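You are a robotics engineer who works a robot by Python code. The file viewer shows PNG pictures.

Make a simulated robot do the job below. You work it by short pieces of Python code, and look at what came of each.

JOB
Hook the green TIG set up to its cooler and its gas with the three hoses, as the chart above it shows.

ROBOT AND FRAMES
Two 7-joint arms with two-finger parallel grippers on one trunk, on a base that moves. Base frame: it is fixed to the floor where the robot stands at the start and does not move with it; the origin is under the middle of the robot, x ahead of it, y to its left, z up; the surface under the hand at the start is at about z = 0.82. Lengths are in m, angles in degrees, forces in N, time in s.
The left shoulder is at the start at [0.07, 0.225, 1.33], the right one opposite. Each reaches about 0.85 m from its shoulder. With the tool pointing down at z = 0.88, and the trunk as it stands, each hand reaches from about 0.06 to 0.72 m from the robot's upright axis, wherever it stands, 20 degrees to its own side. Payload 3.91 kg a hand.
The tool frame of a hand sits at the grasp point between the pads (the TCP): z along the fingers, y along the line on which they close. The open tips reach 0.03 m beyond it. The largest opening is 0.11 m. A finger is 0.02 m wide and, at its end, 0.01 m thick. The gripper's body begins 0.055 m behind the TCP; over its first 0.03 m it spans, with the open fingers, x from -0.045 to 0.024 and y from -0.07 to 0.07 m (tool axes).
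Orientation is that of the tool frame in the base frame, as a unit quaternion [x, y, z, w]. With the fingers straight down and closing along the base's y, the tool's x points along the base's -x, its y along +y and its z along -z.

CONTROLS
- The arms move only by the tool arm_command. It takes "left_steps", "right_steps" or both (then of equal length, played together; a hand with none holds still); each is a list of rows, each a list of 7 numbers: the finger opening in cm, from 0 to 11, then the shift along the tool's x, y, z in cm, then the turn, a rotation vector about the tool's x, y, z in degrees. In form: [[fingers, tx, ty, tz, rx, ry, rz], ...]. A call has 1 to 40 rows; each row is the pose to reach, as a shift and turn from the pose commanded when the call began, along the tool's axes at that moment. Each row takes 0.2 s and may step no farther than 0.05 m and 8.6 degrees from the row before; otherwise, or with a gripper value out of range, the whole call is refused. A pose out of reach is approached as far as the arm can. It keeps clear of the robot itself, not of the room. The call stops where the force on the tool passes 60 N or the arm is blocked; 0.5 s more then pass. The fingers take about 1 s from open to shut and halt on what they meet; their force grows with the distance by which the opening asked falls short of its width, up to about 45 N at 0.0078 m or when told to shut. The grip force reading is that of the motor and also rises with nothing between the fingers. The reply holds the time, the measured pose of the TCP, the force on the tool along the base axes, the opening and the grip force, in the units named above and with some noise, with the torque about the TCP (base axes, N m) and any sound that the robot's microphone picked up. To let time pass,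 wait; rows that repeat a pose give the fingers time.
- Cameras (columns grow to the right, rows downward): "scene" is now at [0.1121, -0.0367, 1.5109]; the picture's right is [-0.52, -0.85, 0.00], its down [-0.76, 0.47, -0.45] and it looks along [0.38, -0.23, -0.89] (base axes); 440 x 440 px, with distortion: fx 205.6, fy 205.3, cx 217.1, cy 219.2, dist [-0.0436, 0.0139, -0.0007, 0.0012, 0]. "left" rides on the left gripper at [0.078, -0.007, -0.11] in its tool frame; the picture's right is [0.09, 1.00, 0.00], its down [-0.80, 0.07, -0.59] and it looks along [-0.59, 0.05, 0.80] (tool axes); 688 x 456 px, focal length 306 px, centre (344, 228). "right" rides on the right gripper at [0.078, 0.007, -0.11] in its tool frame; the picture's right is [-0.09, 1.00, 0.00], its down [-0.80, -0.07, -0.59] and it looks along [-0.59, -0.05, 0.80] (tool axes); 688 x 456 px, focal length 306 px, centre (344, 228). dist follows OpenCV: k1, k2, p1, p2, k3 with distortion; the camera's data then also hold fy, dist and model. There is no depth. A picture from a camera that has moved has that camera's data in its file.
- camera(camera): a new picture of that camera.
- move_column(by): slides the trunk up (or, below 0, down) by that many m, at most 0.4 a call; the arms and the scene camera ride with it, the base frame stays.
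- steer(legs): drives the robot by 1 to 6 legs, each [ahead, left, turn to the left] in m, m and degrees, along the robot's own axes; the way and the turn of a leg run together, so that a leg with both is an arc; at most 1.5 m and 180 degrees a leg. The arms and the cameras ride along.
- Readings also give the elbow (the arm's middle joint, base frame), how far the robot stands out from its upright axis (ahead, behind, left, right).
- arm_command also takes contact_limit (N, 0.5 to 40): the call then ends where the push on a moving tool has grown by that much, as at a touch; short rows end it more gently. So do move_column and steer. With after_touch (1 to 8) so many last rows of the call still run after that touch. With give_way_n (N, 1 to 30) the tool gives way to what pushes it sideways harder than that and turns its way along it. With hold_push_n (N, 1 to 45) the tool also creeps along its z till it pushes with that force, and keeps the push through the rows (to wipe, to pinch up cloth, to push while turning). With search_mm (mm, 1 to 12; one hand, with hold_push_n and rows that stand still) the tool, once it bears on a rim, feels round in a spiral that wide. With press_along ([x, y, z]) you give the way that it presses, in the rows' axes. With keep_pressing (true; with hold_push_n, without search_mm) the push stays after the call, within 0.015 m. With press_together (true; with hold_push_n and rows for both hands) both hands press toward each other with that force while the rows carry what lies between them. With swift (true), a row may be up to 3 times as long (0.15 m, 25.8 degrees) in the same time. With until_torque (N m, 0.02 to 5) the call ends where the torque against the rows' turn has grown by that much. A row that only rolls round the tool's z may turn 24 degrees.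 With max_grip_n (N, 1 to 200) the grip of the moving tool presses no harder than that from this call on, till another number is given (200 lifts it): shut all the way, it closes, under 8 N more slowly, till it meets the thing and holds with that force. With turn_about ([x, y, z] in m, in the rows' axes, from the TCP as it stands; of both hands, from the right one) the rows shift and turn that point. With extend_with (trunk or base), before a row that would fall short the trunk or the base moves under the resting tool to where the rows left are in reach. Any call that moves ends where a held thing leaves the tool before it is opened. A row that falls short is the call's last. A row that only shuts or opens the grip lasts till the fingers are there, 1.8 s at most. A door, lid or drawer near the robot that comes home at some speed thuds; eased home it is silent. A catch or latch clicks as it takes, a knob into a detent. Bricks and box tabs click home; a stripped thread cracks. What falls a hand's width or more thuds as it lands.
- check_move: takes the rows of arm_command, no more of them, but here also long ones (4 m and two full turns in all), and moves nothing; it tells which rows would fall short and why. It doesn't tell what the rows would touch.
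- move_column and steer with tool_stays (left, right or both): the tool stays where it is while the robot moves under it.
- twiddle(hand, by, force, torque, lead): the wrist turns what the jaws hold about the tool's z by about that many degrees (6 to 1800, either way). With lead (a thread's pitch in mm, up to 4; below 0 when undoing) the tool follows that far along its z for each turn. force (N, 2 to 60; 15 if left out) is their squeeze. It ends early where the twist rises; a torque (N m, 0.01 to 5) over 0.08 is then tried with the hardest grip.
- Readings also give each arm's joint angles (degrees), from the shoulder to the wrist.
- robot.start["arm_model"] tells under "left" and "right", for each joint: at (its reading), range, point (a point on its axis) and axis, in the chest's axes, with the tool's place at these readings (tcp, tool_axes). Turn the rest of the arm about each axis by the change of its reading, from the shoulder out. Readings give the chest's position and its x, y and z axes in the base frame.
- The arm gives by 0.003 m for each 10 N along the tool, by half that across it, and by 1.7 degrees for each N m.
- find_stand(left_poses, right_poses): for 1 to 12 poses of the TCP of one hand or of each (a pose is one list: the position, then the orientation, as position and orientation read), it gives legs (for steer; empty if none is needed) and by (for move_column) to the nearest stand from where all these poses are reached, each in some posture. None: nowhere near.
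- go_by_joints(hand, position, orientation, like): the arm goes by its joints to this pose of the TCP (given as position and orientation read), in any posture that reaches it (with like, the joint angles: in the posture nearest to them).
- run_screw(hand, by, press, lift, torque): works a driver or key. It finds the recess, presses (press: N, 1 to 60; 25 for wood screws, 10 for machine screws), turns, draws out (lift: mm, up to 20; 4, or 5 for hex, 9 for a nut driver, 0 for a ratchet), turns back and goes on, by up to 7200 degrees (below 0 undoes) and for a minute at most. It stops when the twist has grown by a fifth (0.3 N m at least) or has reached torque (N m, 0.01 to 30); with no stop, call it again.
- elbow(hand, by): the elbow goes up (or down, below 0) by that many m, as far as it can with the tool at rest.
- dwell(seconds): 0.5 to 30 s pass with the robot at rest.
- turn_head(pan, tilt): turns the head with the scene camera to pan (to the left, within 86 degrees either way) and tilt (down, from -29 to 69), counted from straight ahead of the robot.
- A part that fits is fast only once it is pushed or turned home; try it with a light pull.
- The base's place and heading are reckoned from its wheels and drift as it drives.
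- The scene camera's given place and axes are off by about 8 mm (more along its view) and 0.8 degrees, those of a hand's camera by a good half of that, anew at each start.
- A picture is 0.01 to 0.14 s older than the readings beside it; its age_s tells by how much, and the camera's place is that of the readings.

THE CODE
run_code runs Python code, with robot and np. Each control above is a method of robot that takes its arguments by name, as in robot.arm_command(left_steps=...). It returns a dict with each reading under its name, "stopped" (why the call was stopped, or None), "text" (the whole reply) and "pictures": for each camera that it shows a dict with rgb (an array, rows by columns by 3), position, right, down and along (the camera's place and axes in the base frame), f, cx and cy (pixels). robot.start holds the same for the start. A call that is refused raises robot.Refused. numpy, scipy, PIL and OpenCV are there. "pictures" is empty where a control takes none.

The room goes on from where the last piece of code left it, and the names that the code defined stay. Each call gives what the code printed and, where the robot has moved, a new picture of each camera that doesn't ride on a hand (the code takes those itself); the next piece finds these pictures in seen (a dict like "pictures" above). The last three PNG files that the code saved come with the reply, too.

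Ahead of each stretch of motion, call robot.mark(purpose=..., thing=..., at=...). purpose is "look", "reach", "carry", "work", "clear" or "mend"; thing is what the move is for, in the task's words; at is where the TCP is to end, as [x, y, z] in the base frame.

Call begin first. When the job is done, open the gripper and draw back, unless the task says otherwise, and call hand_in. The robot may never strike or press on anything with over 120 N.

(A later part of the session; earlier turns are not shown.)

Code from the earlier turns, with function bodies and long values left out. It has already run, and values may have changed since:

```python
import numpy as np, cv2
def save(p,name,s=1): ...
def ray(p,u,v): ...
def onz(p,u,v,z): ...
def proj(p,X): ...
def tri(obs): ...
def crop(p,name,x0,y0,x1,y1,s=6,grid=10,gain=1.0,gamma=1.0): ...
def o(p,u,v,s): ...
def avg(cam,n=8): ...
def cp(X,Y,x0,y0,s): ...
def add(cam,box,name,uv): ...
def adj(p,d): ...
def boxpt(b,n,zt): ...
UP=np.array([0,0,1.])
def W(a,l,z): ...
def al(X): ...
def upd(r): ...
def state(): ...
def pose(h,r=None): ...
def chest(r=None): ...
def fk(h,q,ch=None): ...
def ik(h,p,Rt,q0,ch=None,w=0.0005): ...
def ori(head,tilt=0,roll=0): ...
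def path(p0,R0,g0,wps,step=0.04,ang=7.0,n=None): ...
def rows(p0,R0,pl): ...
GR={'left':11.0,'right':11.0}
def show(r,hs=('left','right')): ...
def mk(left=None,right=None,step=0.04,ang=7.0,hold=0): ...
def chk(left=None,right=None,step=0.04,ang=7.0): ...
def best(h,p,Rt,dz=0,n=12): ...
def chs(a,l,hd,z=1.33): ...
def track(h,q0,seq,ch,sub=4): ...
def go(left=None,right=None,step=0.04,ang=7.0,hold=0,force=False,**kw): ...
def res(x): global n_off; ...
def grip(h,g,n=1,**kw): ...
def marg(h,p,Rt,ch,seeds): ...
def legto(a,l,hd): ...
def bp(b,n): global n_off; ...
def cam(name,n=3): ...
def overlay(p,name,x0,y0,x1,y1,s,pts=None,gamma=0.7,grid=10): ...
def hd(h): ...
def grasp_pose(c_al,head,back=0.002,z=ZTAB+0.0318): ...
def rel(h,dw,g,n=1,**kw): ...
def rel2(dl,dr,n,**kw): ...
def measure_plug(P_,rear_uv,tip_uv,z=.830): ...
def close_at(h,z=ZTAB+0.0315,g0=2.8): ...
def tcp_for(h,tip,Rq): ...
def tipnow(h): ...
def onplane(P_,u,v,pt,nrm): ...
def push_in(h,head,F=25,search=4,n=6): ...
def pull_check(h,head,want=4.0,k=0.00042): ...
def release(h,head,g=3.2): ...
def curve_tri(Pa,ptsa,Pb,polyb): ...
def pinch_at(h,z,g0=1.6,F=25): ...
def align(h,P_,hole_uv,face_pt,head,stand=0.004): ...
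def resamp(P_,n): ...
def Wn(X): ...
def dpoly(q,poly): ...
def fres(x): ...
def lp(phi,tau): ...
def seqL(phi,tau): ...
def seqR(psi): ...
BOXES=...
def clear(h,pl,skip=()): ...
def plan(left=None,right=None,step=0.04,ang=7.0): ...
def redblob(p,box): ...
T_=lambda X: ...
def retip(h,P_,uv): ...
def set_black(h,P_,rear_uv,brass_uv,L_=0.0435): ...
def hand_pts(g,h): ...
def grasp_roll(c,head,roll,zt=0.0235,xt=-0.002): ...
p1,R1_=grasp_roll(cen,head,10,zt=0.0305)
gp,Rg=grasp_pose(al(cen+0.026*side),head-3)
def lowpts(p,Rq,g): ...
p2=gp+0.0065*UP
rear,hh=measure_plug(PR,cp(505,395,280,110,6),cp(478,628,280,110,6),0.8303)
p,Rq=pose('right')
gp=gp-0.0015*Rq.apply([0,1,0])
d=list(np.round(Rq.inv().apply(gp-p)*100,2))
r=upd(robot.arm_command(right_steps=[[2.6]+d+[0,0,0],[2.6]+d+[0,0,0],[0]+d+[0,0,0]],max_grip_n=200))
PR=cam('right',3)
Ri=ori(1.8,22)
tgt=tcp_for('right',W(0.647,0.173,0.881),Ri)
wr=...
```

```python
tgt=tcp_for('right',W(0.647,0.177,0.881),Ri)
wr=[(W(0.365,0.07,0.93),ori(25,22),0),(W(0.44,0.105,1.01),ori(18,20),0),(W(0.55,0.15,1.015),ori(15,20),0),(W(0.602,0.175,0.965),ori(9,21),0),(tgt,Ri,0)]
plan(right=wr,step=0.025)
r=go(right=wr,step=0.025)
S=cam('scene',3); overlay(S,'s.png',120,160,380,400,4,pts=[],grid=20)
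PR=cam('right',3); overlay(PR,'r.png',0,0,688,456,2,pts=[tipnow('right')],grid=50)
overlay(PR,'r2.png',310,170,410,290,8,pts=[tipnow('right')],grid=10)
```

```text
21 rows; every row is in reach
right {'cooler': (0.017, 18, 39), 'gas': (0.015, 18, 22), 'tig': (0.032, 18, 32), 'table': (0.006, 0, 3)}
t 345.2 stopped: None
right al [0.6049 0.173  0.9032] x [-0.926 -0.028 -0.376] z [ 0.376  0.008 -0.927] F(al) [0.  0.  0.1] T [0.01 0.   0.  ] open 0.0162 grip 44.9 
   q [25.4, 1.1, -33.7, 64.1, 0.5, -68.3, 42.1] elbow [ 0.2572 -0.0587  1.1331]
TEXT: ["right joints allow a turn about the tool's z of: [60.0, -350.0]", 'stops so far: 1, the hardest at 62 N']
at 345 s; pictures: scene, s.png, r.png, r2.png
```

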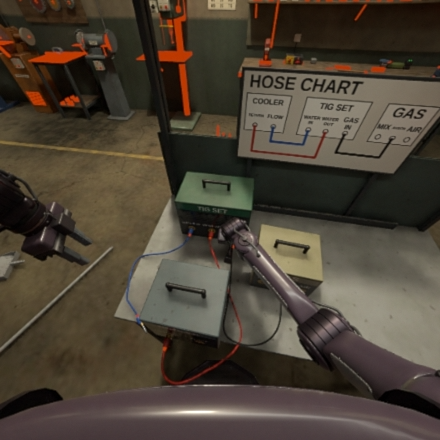

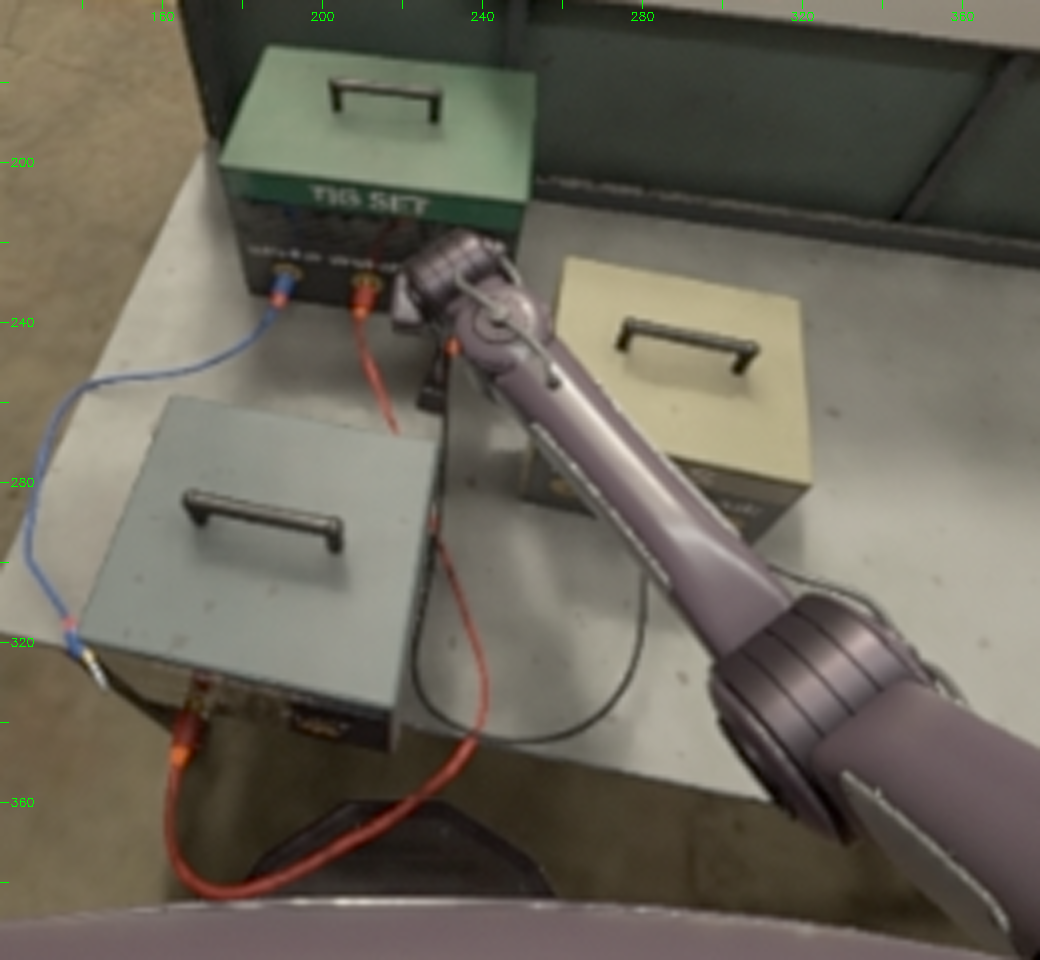

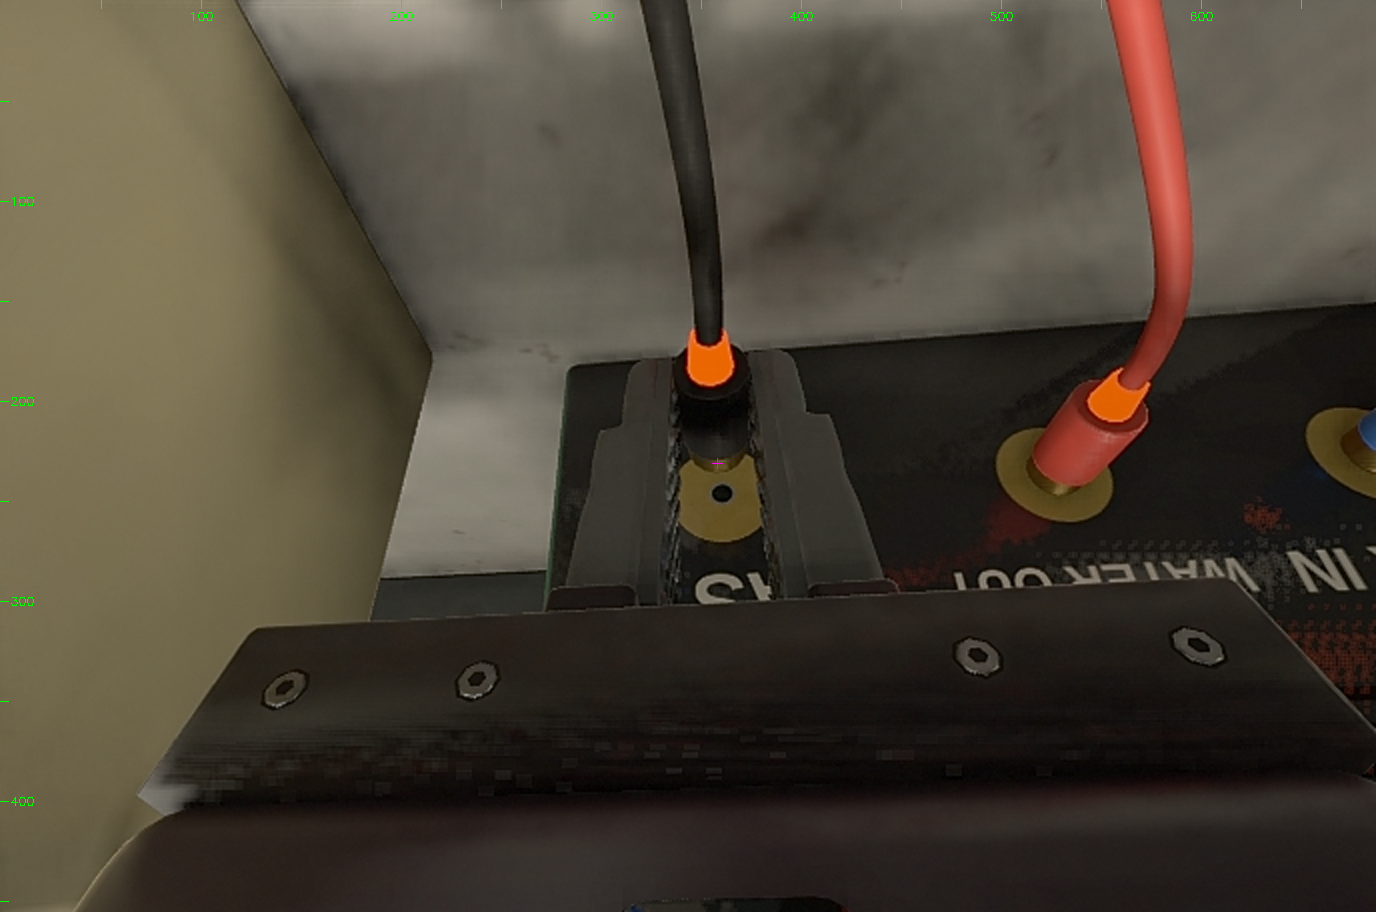

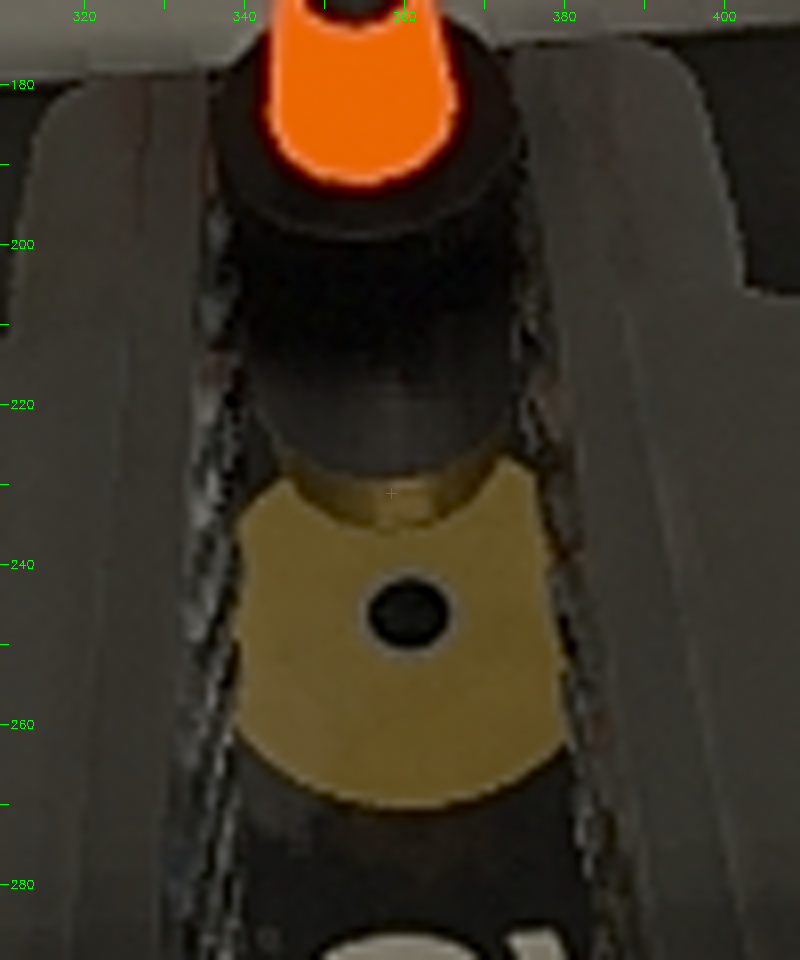

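```python
c1=onz(PR,*cp(568,365,0,0,2),0.821); c2=onz(PR,*cp(1375,303,0,0,2),0.821); d=al(c2-c1); hT=np.degrees(np.arctan2(-d[0],d[1])); print(al(c1),al(c2),hT)
retip('right',PR,cp(392,522,310,170,8)); print(al(tipnow('right')))
hu=cp(408,614,310,170,8); print(al(onplane(PR,*hu,c1,hd(1.8))),al(onplane(PR,*hu,W(0.666,0.172,0.88),hd(1.8))))
hole=align('right',PR,hu,(onplane(PR,*hu,c1,hd(1.8))+onplane(PR,*hu,W(0.666,0.172,0.88),hd(1.8)))/2,1.8)
robot.mark(purpose='work',thing='black hose plug into TIG GAS IN',at=[float(v) for v in tcp_for('right',hole+0.009*hd(1.8),pose('right')[1])])
r=push_in('right',1.8,F=22)
PR=cam('right',2); overlay(PR,'r2.png',290,150,430,300,6,pts=[],grid=20)
```

```text
[0.6699 0.1218 0.821 ] [0.662  0.4066 0.821 ] 1.6027424883569539
TIP [-0.0322  0.002   0.0347]
[0.6477 0.1762 0.8831]
[0.6682 0.1771 0.8798] [0.6658 0.1771 0.8811]
hole [0.667  0.1771 0.8805] shift [ 0.0153  0.0008 -0.0027]
t 346.2 stopped: None
right al [0.6188 0.176  0.9001] x [-0.926 -0.028 -0.376] z [ 0.376  0.008 -0.927] F(al) [-0.5 -0.4 -0.5] T [ 0.    0.   -0.02] open 0.0162 grip 45.3 
   q [28.0, -0.3, -32.7, 59.2, -0.1, -66.4, 41.6] elbow [ 0.2656 -0.0546  1.1358]
TEXT: ["right joints allow a turn about the tool's z of: [50.0, -340.0]", 'stops so far: 1, the hardest at 62 N']
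t 351.8 stopped: stopped in row 6 (right hand): it sank and bears again, or is held from two sides; the commanded pose is now the measured one
right al [0.6328 0.1764 0.905 ] x [-0.94  -0.035 -0.339] z [ 0.34  -0.002 -0.941] F(al) [-4.8 -1.5  3. ] T [-0.02  0.   -0.03] open 0.0162 grip 44.5 
   q [31.8, -2.4, -30.2, 53.5, -1.7, -67.3, 40.3] elbow [ 0.2816 -0.0354  1.1519]
TEXT: ["right joints allow a turn about the tool's z of: [50.0, -340.0]", 'the right tool went since the first touch: [0.0093, -0.003, 0.0043]', 'heard: snap', 'stops so far: 1, the hardest at 62 N', 'stopped in row 6 (right hand): it sank and bears again, or is held from two sides; the commanded pose is now the measured one']
tip [0.6748 0.1794 0.8832] moved [0.0132 0.0003 0.0032]
at 352 s; pictures: scene, r2.png
```

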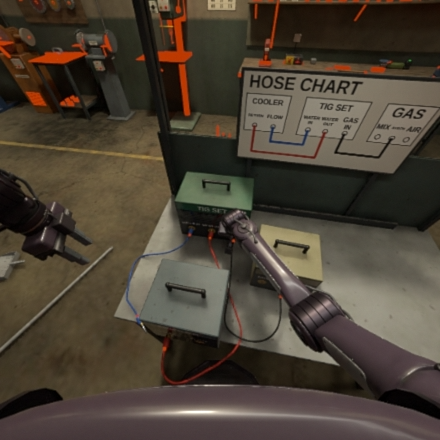

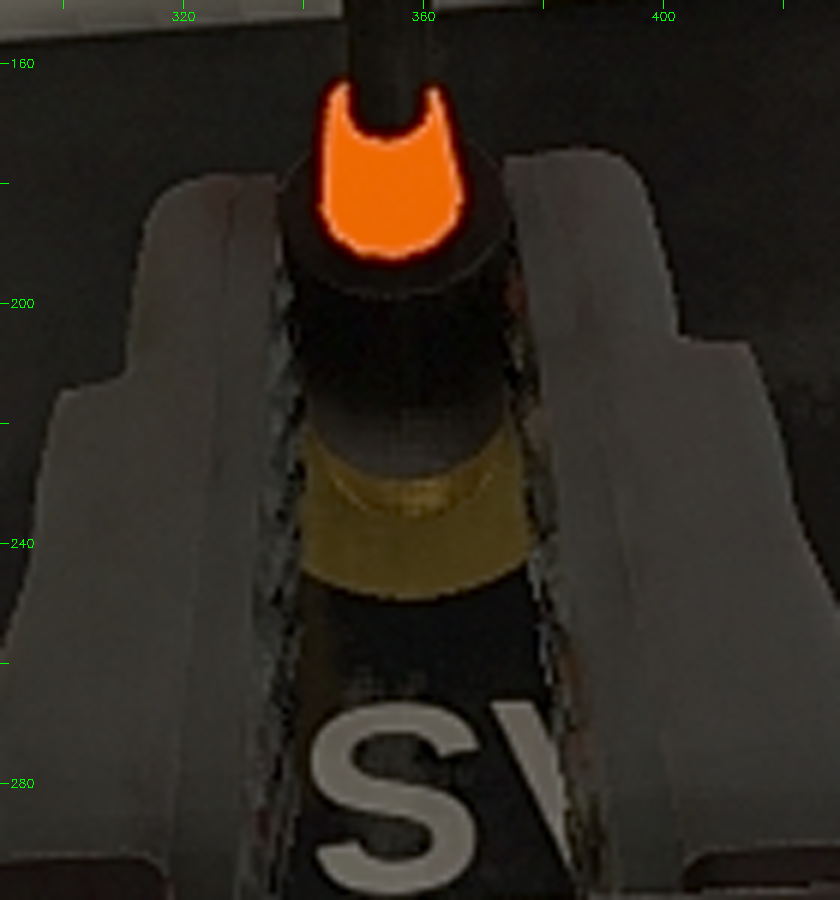

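```python
r=pull_check('right',1.8,want=3.5)
```

```text
t 352.7 stopped: None
right al [0.6327 0.1764 0.9048] x [-0.939 -0.033 -0.344] z [ 0.344 -0.004 -0.939] F(al) [ 3.  -1.7 -0.7] T [-0.05 -0.06 -0.07] open 0.0162 grip 45.4 
   q [31.3, -2.1, -30.5, 54.6, -1.4, -67.5, 40.4] elbow [ 0.2827 -0.0388  1.1506]
TEXT: ["right joints allow a turn about the tool's z of: [50.0, -340.0]", 'stops so far: 1, the hardest at 62 N']
pull 0.0035 moved [-0.0001  0.0001 -0.0002]
at 353 s; pictures: scene
```

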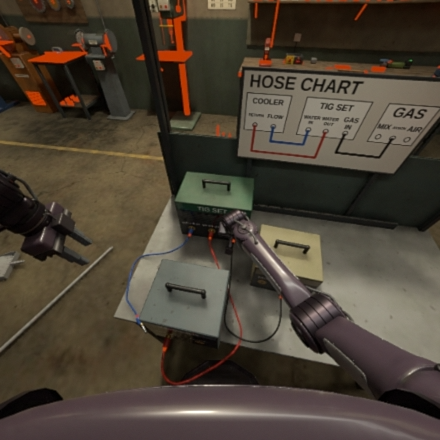

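```python
robot.mark(purpose='clear',thing='black hose plug',at=[float(v) for v in W(0.47,0.08,1.11)])
r=release('right',1.8)
p,Rq=pose('right')
wr=[(p+W(-0.012,0,0.05),Rq,3.2),(W(0.59,0.16,1.04),ori(5,22),2.0),(W(0.47,0.08,1.11),ori(8,28),0)]
plan(right=wr)
r=go(right=wr)
S=cam('scene',5); overlay(S,'s.png',110,210,260,400,6,pts=[],grid=10)
PL=cam('left',3); overlay(PL,'l.png',0,0,688,456,2,pts=[],grid=50)
```

```text
t 354.1 stopped: None
right al [0.6317 0.173  0.9042] x [-0.939 -0.033 -0.343] z [ 0.343 -0.002 -0.939] F(al) [0.3 0.7 0.6] T [-0.04 -0.01  0.  ] open 0.0324 grip 0.0 
   q [31.3, -2.0, -30.4, 54.5, -1.5, -67.5, 40.3] elbow [ 0.2771 -0.0404  1.1467]
TEXT: ["right joints allow a turn about the tool's z of: [50.0, -340.0]", 'stops so far: 1, the hardest at 62 N']
10 rows; every row is in reach
right {'cooler': (0.038, 1, 39), 'gas': (0.016, 0, 22), 'tig': (0.006, 0, 32)}
t 356.6 stopped: None
right al [0.4706 0.0825 1.1104] x [-0.877 -0.123 -0.465] z [ 0.461  0.061 -0.885] F(al) [-0.2  0.3 -0.1] T [-0.01  0.02  0.03] open 0.0001 grip 34.3 
   q [1.4, 13.1, -23.2, 128.0, -5.2, -99.5, 34.6] elbow [ 0.1512 -0.149   1.102 ]
TEXT: ["right joints allow a turn about the tool's z of: [170.0, -10.0]", 'stops so far: 1, the hardest at 62 N']
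at 357 s; pictures: scene, s.png, l.png
```

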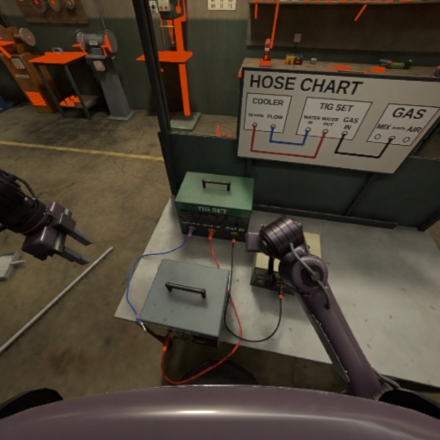

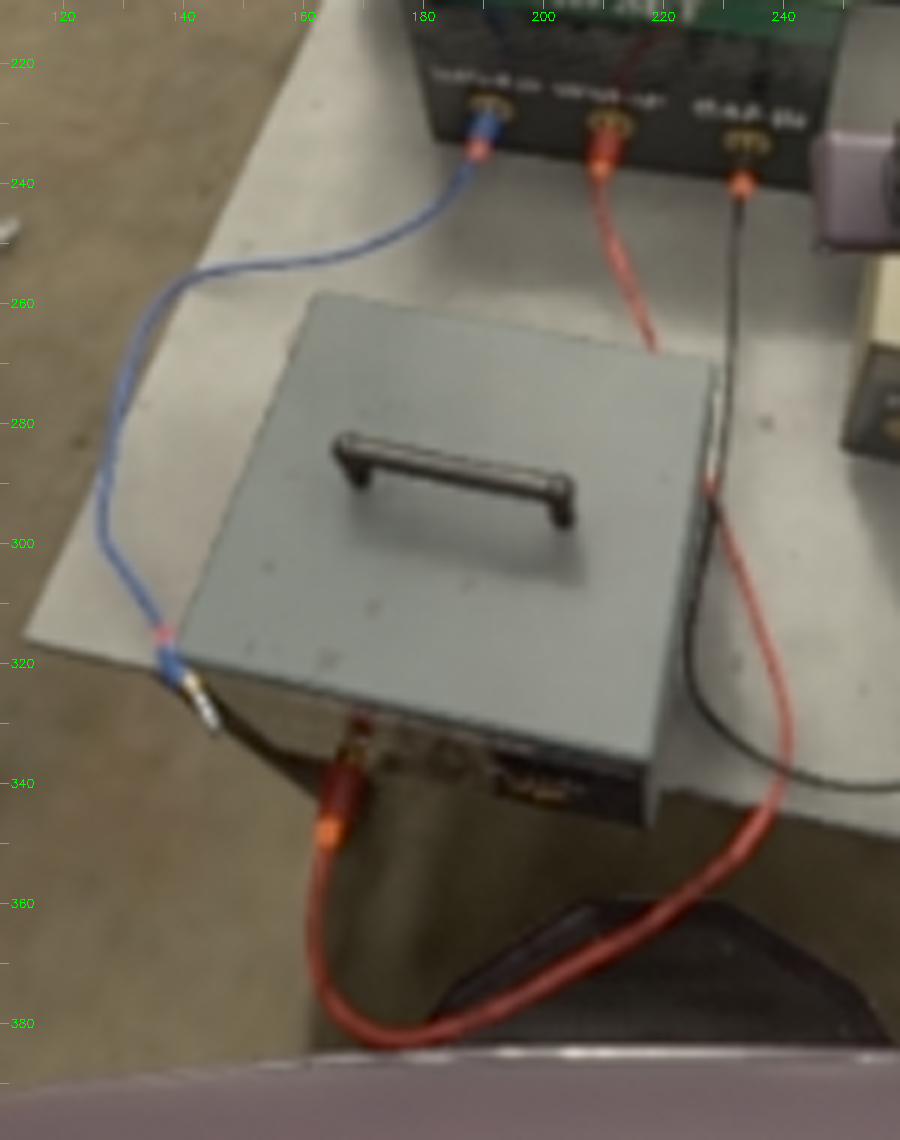

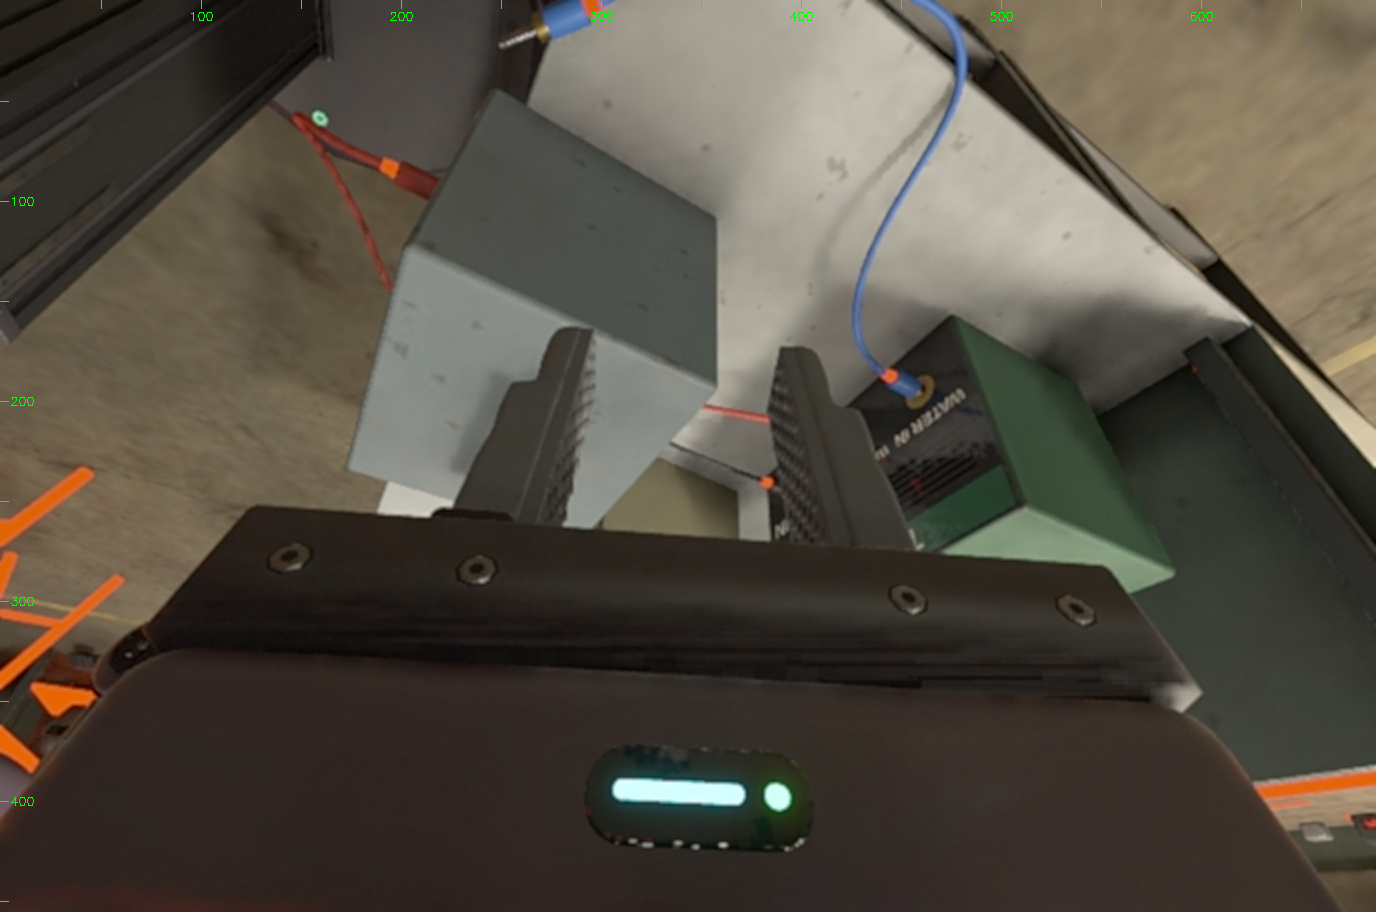

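```python
sB=[cp(x,y,110,210,6) for x,y in [(476,163),(440,205),(390,238),(330,260),(260,266),(200,273),(165,293),(135,360),(112,450),(101,520),(110,555),(140,595),(160,628)]]
lB=[cp(x,y,0,0,2) for x,y in [(883,370),(862,340),(856,305),(870,250),(905,190),(945,120),(962,70),(955,25),(920,0)]]
curve_tri(S,sB[:8],PL,lB)
Pb=np.array([onz(S,*uv,z) for uv,z in zip(sB,[.88,.877,.868,.855,.838,.825,.815,.81,.818,.824,.825,.827,.83])]); print(al(Pb).round(3)); D=resamp(Pb,100); print('len',np.linalg.norm(np.diff(D,axis=0),axis=1).sum())
qR=state()['right_joint angles']; qL=state()['left_joint angles']
gb,Rb=grasp_pose((0.264,0.4455),-130)
for st in [(-0.19,0.28,0,1.40),(-0.17,0.27,0,1.40),(-0.19,0.22,0,1.40),(-0.19,0.25,10,1.40),(-0.15,0.22,5,1.40)]:
    ch=chs(*st)
    oR=track('right',qR,[(W(0.17,0.183,1.02),ori(0,32)),(W(0.2,0.183,0.895),ori(0,32)),(W(0.375,0.183,0.895),ori(0,32))],ch,sub=3)
    oL=track('left',qL,[(W(0.17,0.40,1.02),ori(-10,32)),(W(0.2,0.353,0.895),ori(0,32)),(W(0.375,0.353,0.895),ori(0,32)),(gb+0.08*UP,Rb),(gb,Rb),(W(0.28,0.3,0.95),ori(-60,22)),(W(0.31,0.22,0.90),ori(0,22)),(W(0.35,0.22,0.90),ori(0,22))],ch,sub=3)
    print(st,'R',[(float(a_),b_) for a_,b_,_ in oR],oR[1][2],'\n    L',[(float(a_),b_) for a_,b_,_ in oL],oL[1][2],oL[-2][2])
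```

```text
[0.509 0.316 1.035] 87.4
[0.484 0.331 1.024] 81.9
[0.461 0.353 1.019] 75.3
[0.441 0.381 1.019] 66.2
[0.427 0.414 1.026] 54.5
[0.413 0.441 1.032] 46.9
[0.398 0.454 1.032] 49.4
[0.364 0.459 1.021] 79.5
[[0.61  0.363 0.88 ]
 [0.572 0.379 0.877]
 [0.545 0.408 0.868]
 [0.527 0.448 0.855]
 [0.521 0.502 0.838]
 [0.513 0.549 0.825]
 [0.497 0.572 0.815]
 [0.446 0.573 0.81 ]
 [0.379 0.554 0.818]
 [0.333 0.537 0.824]
 [0.314 0.521 0.825]
 [0.295 0.491 0.827]
 [0.279 0.469 0.83 ]]
len 0.5265512898735676
(-0.19, 0.28, 0, 1.4) R [(0.0, 13), (0.0, 36), (0.0, 46)] [20, 42, -78, 107, 10, -64, 73] 
    L [(0.0, 12), (0.0, 24), (0.0, 34), (0.0, 21), (0.0, 24), (0.0, 37), (0.0, 26), (0.0, 23)] [64, 27, -119, 104, -34, -61, 147] [46, 4, -77, 65, -49, -57, 120]
(-0.17, 0.27, 0, 1.4) R [(0.0, 11), (0.0, 35), (0.0, 50)] [32, 42, -94, 109, 6, -67, 87] 
    L [(0.0, 8), (0.0, 26), (0.0, 33), (0.0, 21), (0.0, 24), (0.0, 38), (0.0, 30), (0.0, 27)] [63, 30, -121, 107, -30, -64, 144] [45, 7, -78, 71, -50, -58, 123]
(-0.19, 0.22, 0, 1.4) R [(0.0, 18), (0.0, 41), (0.0, 40)] [30, 32, -88, 102, 2, -70, 87] 
    L [(0.0, 8), (0.0, 26), (0.0, 39), (0.0, 21), (0.0, 24), (0.0, 38), (0.0, 33), (0.0, 34)] [62, 42, -120, 109, -16, -59, 126] [46, 15, -79, 74, -50, -54, 122]
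(-0.19, 0.25, 10, 1.4) R [(0.0, 10), (0.0, 33), (0.0, 59)] [32, 47, -93, 110, 3, -69, 98] 
    L [(0.0, 16), (0.0, 26), (0.0, 33), (0.0, 20), (0.0, 24), (0.0, 33), (0.0, 19), (0.0, 15)] [65, 23, -120, 101, -29, -56, 137] [47, -3, -81, 59, -46, -53, 111]
(-0.15, 0.22, 5, 1.4) R [(0.0, 12), (0.0, 35), (0.0, 52)] [43, 36, -105, 109, -9, -74, 115] 
    L [(0.0, 6), (0.0, 26), (0.0, 43), (0.0, 22), (0.0, 24), (0.0, 38), (0.0, 33), (0.0, 31)] [58, 39, -121, 111, -10, -62, 118] [45, 12, -81, 78, -51, -57, 122]
at 357 s; pictures: none, as the robot has not moved
```

```python
robot.mark(purpose='reach',thing='cooler',at=[float(v) for v in W(0.2,0.183,0.895)])
leg=legto(-0.19,0.245,0); print(leg)
r=upd(robot.steer(legs=[leg])); show(r); print(r['robot x, y, heading'],al(np.array(r['chest position'])))
S=cam('scene',5); overlay(S,'s.png',130,150,330,350,5,pts=[W(0.241,0.16,1.015),W(0.241,0.379,1.015),W(0.2405,0.32,0.88),W(0.2405,0.219,0.88),W(0.466,-0.023,0.88),W(0.667,0.177,0.88)],grid=20)
Rp_=ori(0,32)
wl=[(W(0.17,0.42,1.06),ori(-15,30),1.0),(W(0.18,0.356,0.96),Rp_,0),(W(0.203,0.354,0.895),Rp_,0)]
wr=[(W(0.19,0.15,1.07),ori(3,30),0),(W(0.18,0.181,0.97),Rp_,0),(W(0.203,0.183,0.895),Rp_,0)]
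plan(left=wl,right=wr)
```

```text
[-0.1805501237744046, 0.15149713680938307, -11.3]
t 358.5 stopped: None
left al [0.2063 0.5764 1.1973] x [-0.246  0.936 -0.251] z [ 0.063 -0.244 -0.968] F(al) [-0.3  0.1  0.4] T [-0.01  0.01  0.01] open 0.0456 grip 0.1 
   q [136.7, 83.0, -127.0, 119.2, -84.0, 18.5, 51.6] elbow [-0.0753  0.7702  1.4242]
right al [0.2654 0.1226 1.1098] x [-0.886  0.055 -0.46 ] z [ 0.459 -0.026 -0.888] F(al) [0.6 0.3 0.6] T [0.02 0.02 0.03] open 0.0001 grip 34.3 
   q [1.3, 12.9, -23.0, 127.8, -5.1, -99.5, 34.4] elbow [-0.0937 -0.0355  1.1009]
TEXT: ['stops so far: 1, the hardest at 62 N']
[-0.097, 0.3012, -20.1] [-0.1838  0.2488  1.3947]
16 rows; every row is in reach
left {'cooler': (0.014, 15, 0)}
right {'cooler': (0.014, 15, 0)}
at 358 s; pictures: scene, s.png
```

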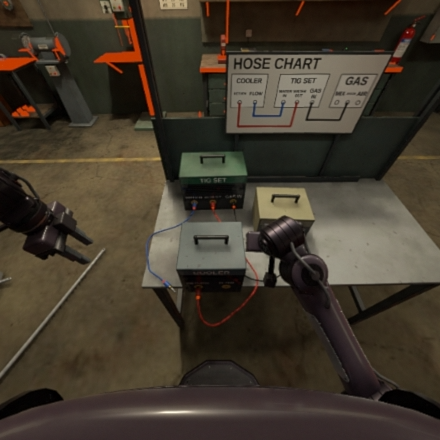

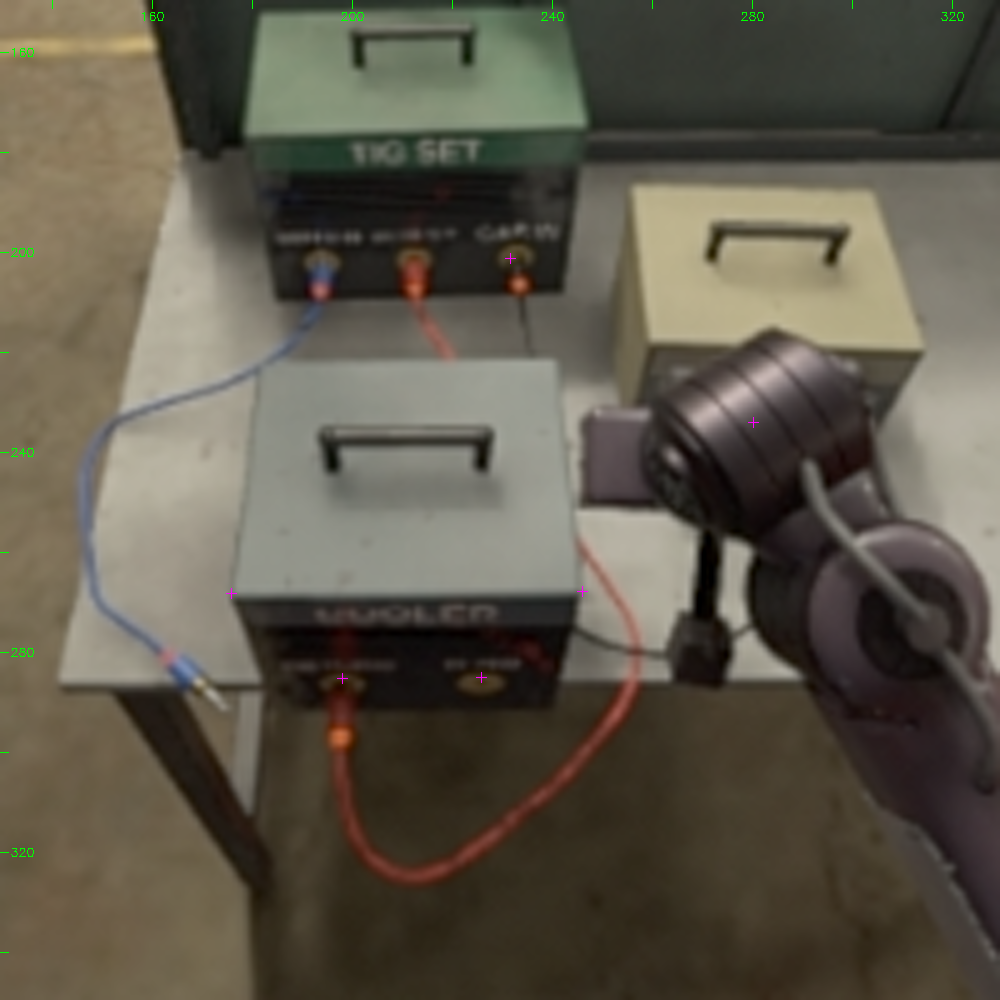

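```python
r=go(left=wl,right=wr)
PL=cam('left',2); PR=cam('right',2); S=cam('scene',3)
overlay(PL,'l.png',0,0,688,456,2,pts=[],grid=50); overlay(PR,'r.png',0,0,688,456,2,pts=[],grid=50)
```

```text
t 362.8 stopped: None
left al [0.2033 0.3545 0.8975] x [-0.848 -0.003 -0.529] z [ 0.529 -0.002 -0.848] F(al) [-0.4 -0.4 -0.3] T [-0.   -0.02 -0.01] open 0.0001 grip 20.2 
   q [65.8, 35.0, -121.4, 108.2, -26.3, -59.9, 139.3] elbow [0.1076 0.6312 1.2842]
right al [0.2016 0.1848 0.8961] x [-0.847 -0.004 -0.531] z [ 0.531 -0.001 -0.847] F(al) [0.3 0.2 0.7] T [ 0.03  0.02 -0.01] open 0.0001 grip 34.1 
   q [30.0, 37.2, -87.5, 105.7, 2.4, -68.6, 85.7] elbow [ 0.0048 -0.1445  1.1786]
TEXT: ["left joints allow a turn about the tool's z of: [350.0, -190.0]", "right joints allow a turn about the tool's z of: [190.0, -360.0]", 'stops so far: 1, the hardest at 62 N']
at 363 s; pictures: scene, l.png, r.png
```

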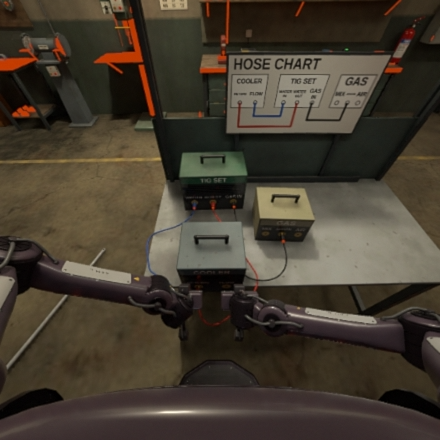

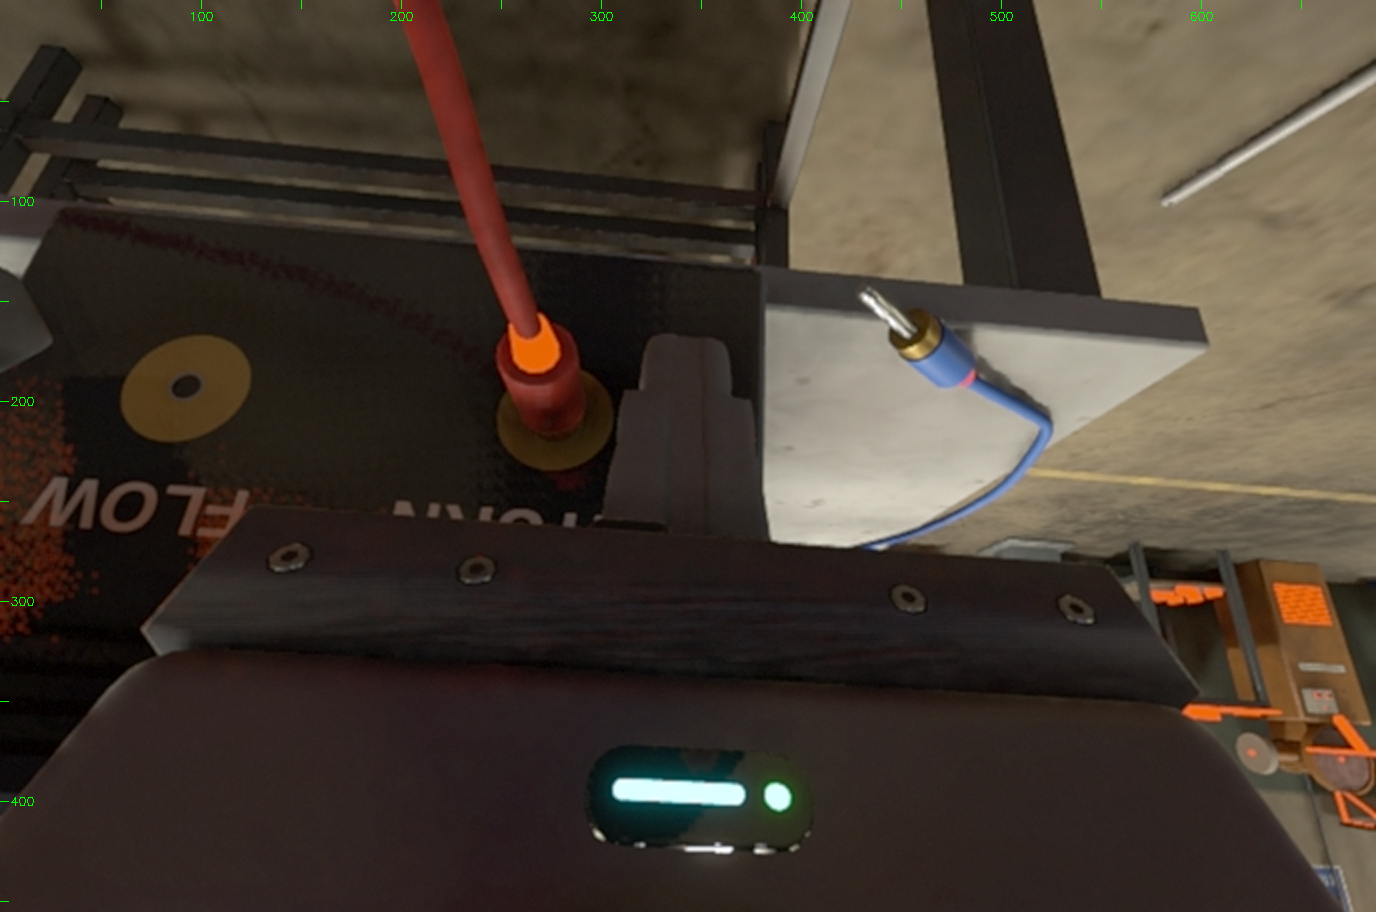

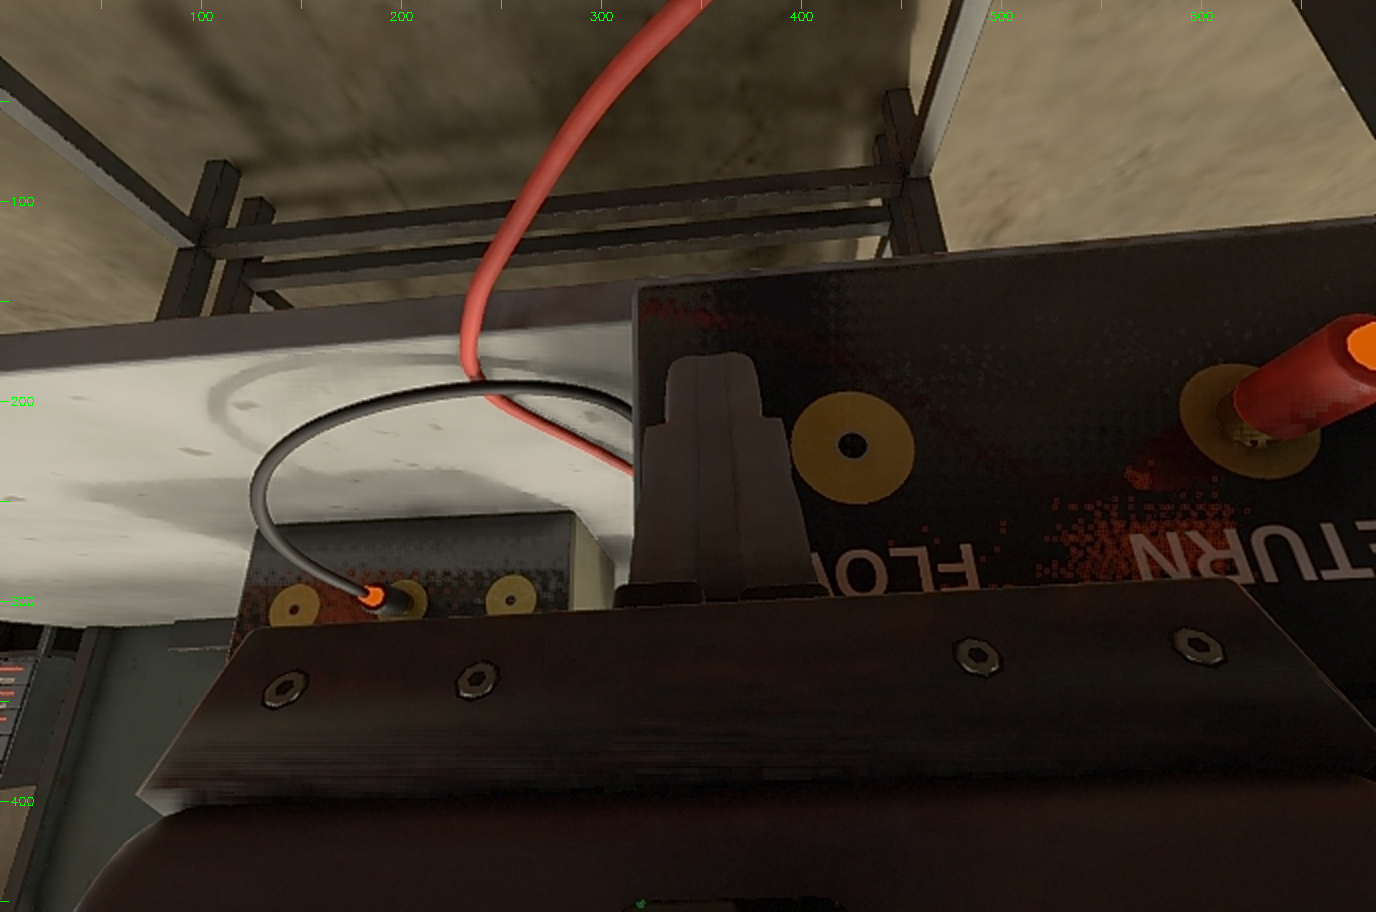

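```python
robot.mark(purpose='work',thing='cooler back to its place',at=[float(v) for v in W(0.36,0.183,0.895)])
r=rel2(W(0.12,0,0),W(0.12,0,0),30)
PL=cam('left',2); PR=cam('right',2); S=cam('scene',4)
overlay(S,'s.png',130,150,330,350,5,pts=[],grid=20)
overlay(PL,'l.png',0,0,688,456,2,pts=[],grid=50); overlay(PR,'r.png',0,0,688,456,2,pts=[],grid=50)
```

```text
every row is in reach
t 369.3 stopped: None
left al [0.2999 0.354  0.8954] x [-0.868  0.011 -0.497] z [ 0.497 -0.006 -0.868] F(al) [-32.4   0.9   0.9] T [-0.02  0.73  0.05] open 0.0001 grip 20.1 
   q [67.4, 30.2, -112.9, 90.6, -34.2, -43.2, 136.1] elbow [0.1256 0.6093 1.2833]
right al [0.3004 0.1863 0.8916] x [-0.862 -0.015 -0.507] z [ 0.507 -0.005 -0.862] F(al) [-30.3  -0.7   1. ] T [ 0.02  0.7  -0.05] open 0.0001 grip 34.8 
   q [28.2, 26.9, -65.8, 88.1, -18.7, -61.3, 83.8] elbow [ 0.0148 -0.0943  1.1527]
TEXT: ["left joints allow a turn about the tool's z of: [340.0, -180.0]", "right joints allow a turn about the tool's z of: [170.0, -340.0]", 'stops so far: 1, the hardest at 62 N']
at 369 s; pictures: scene, s.png, l.png, r.png
```

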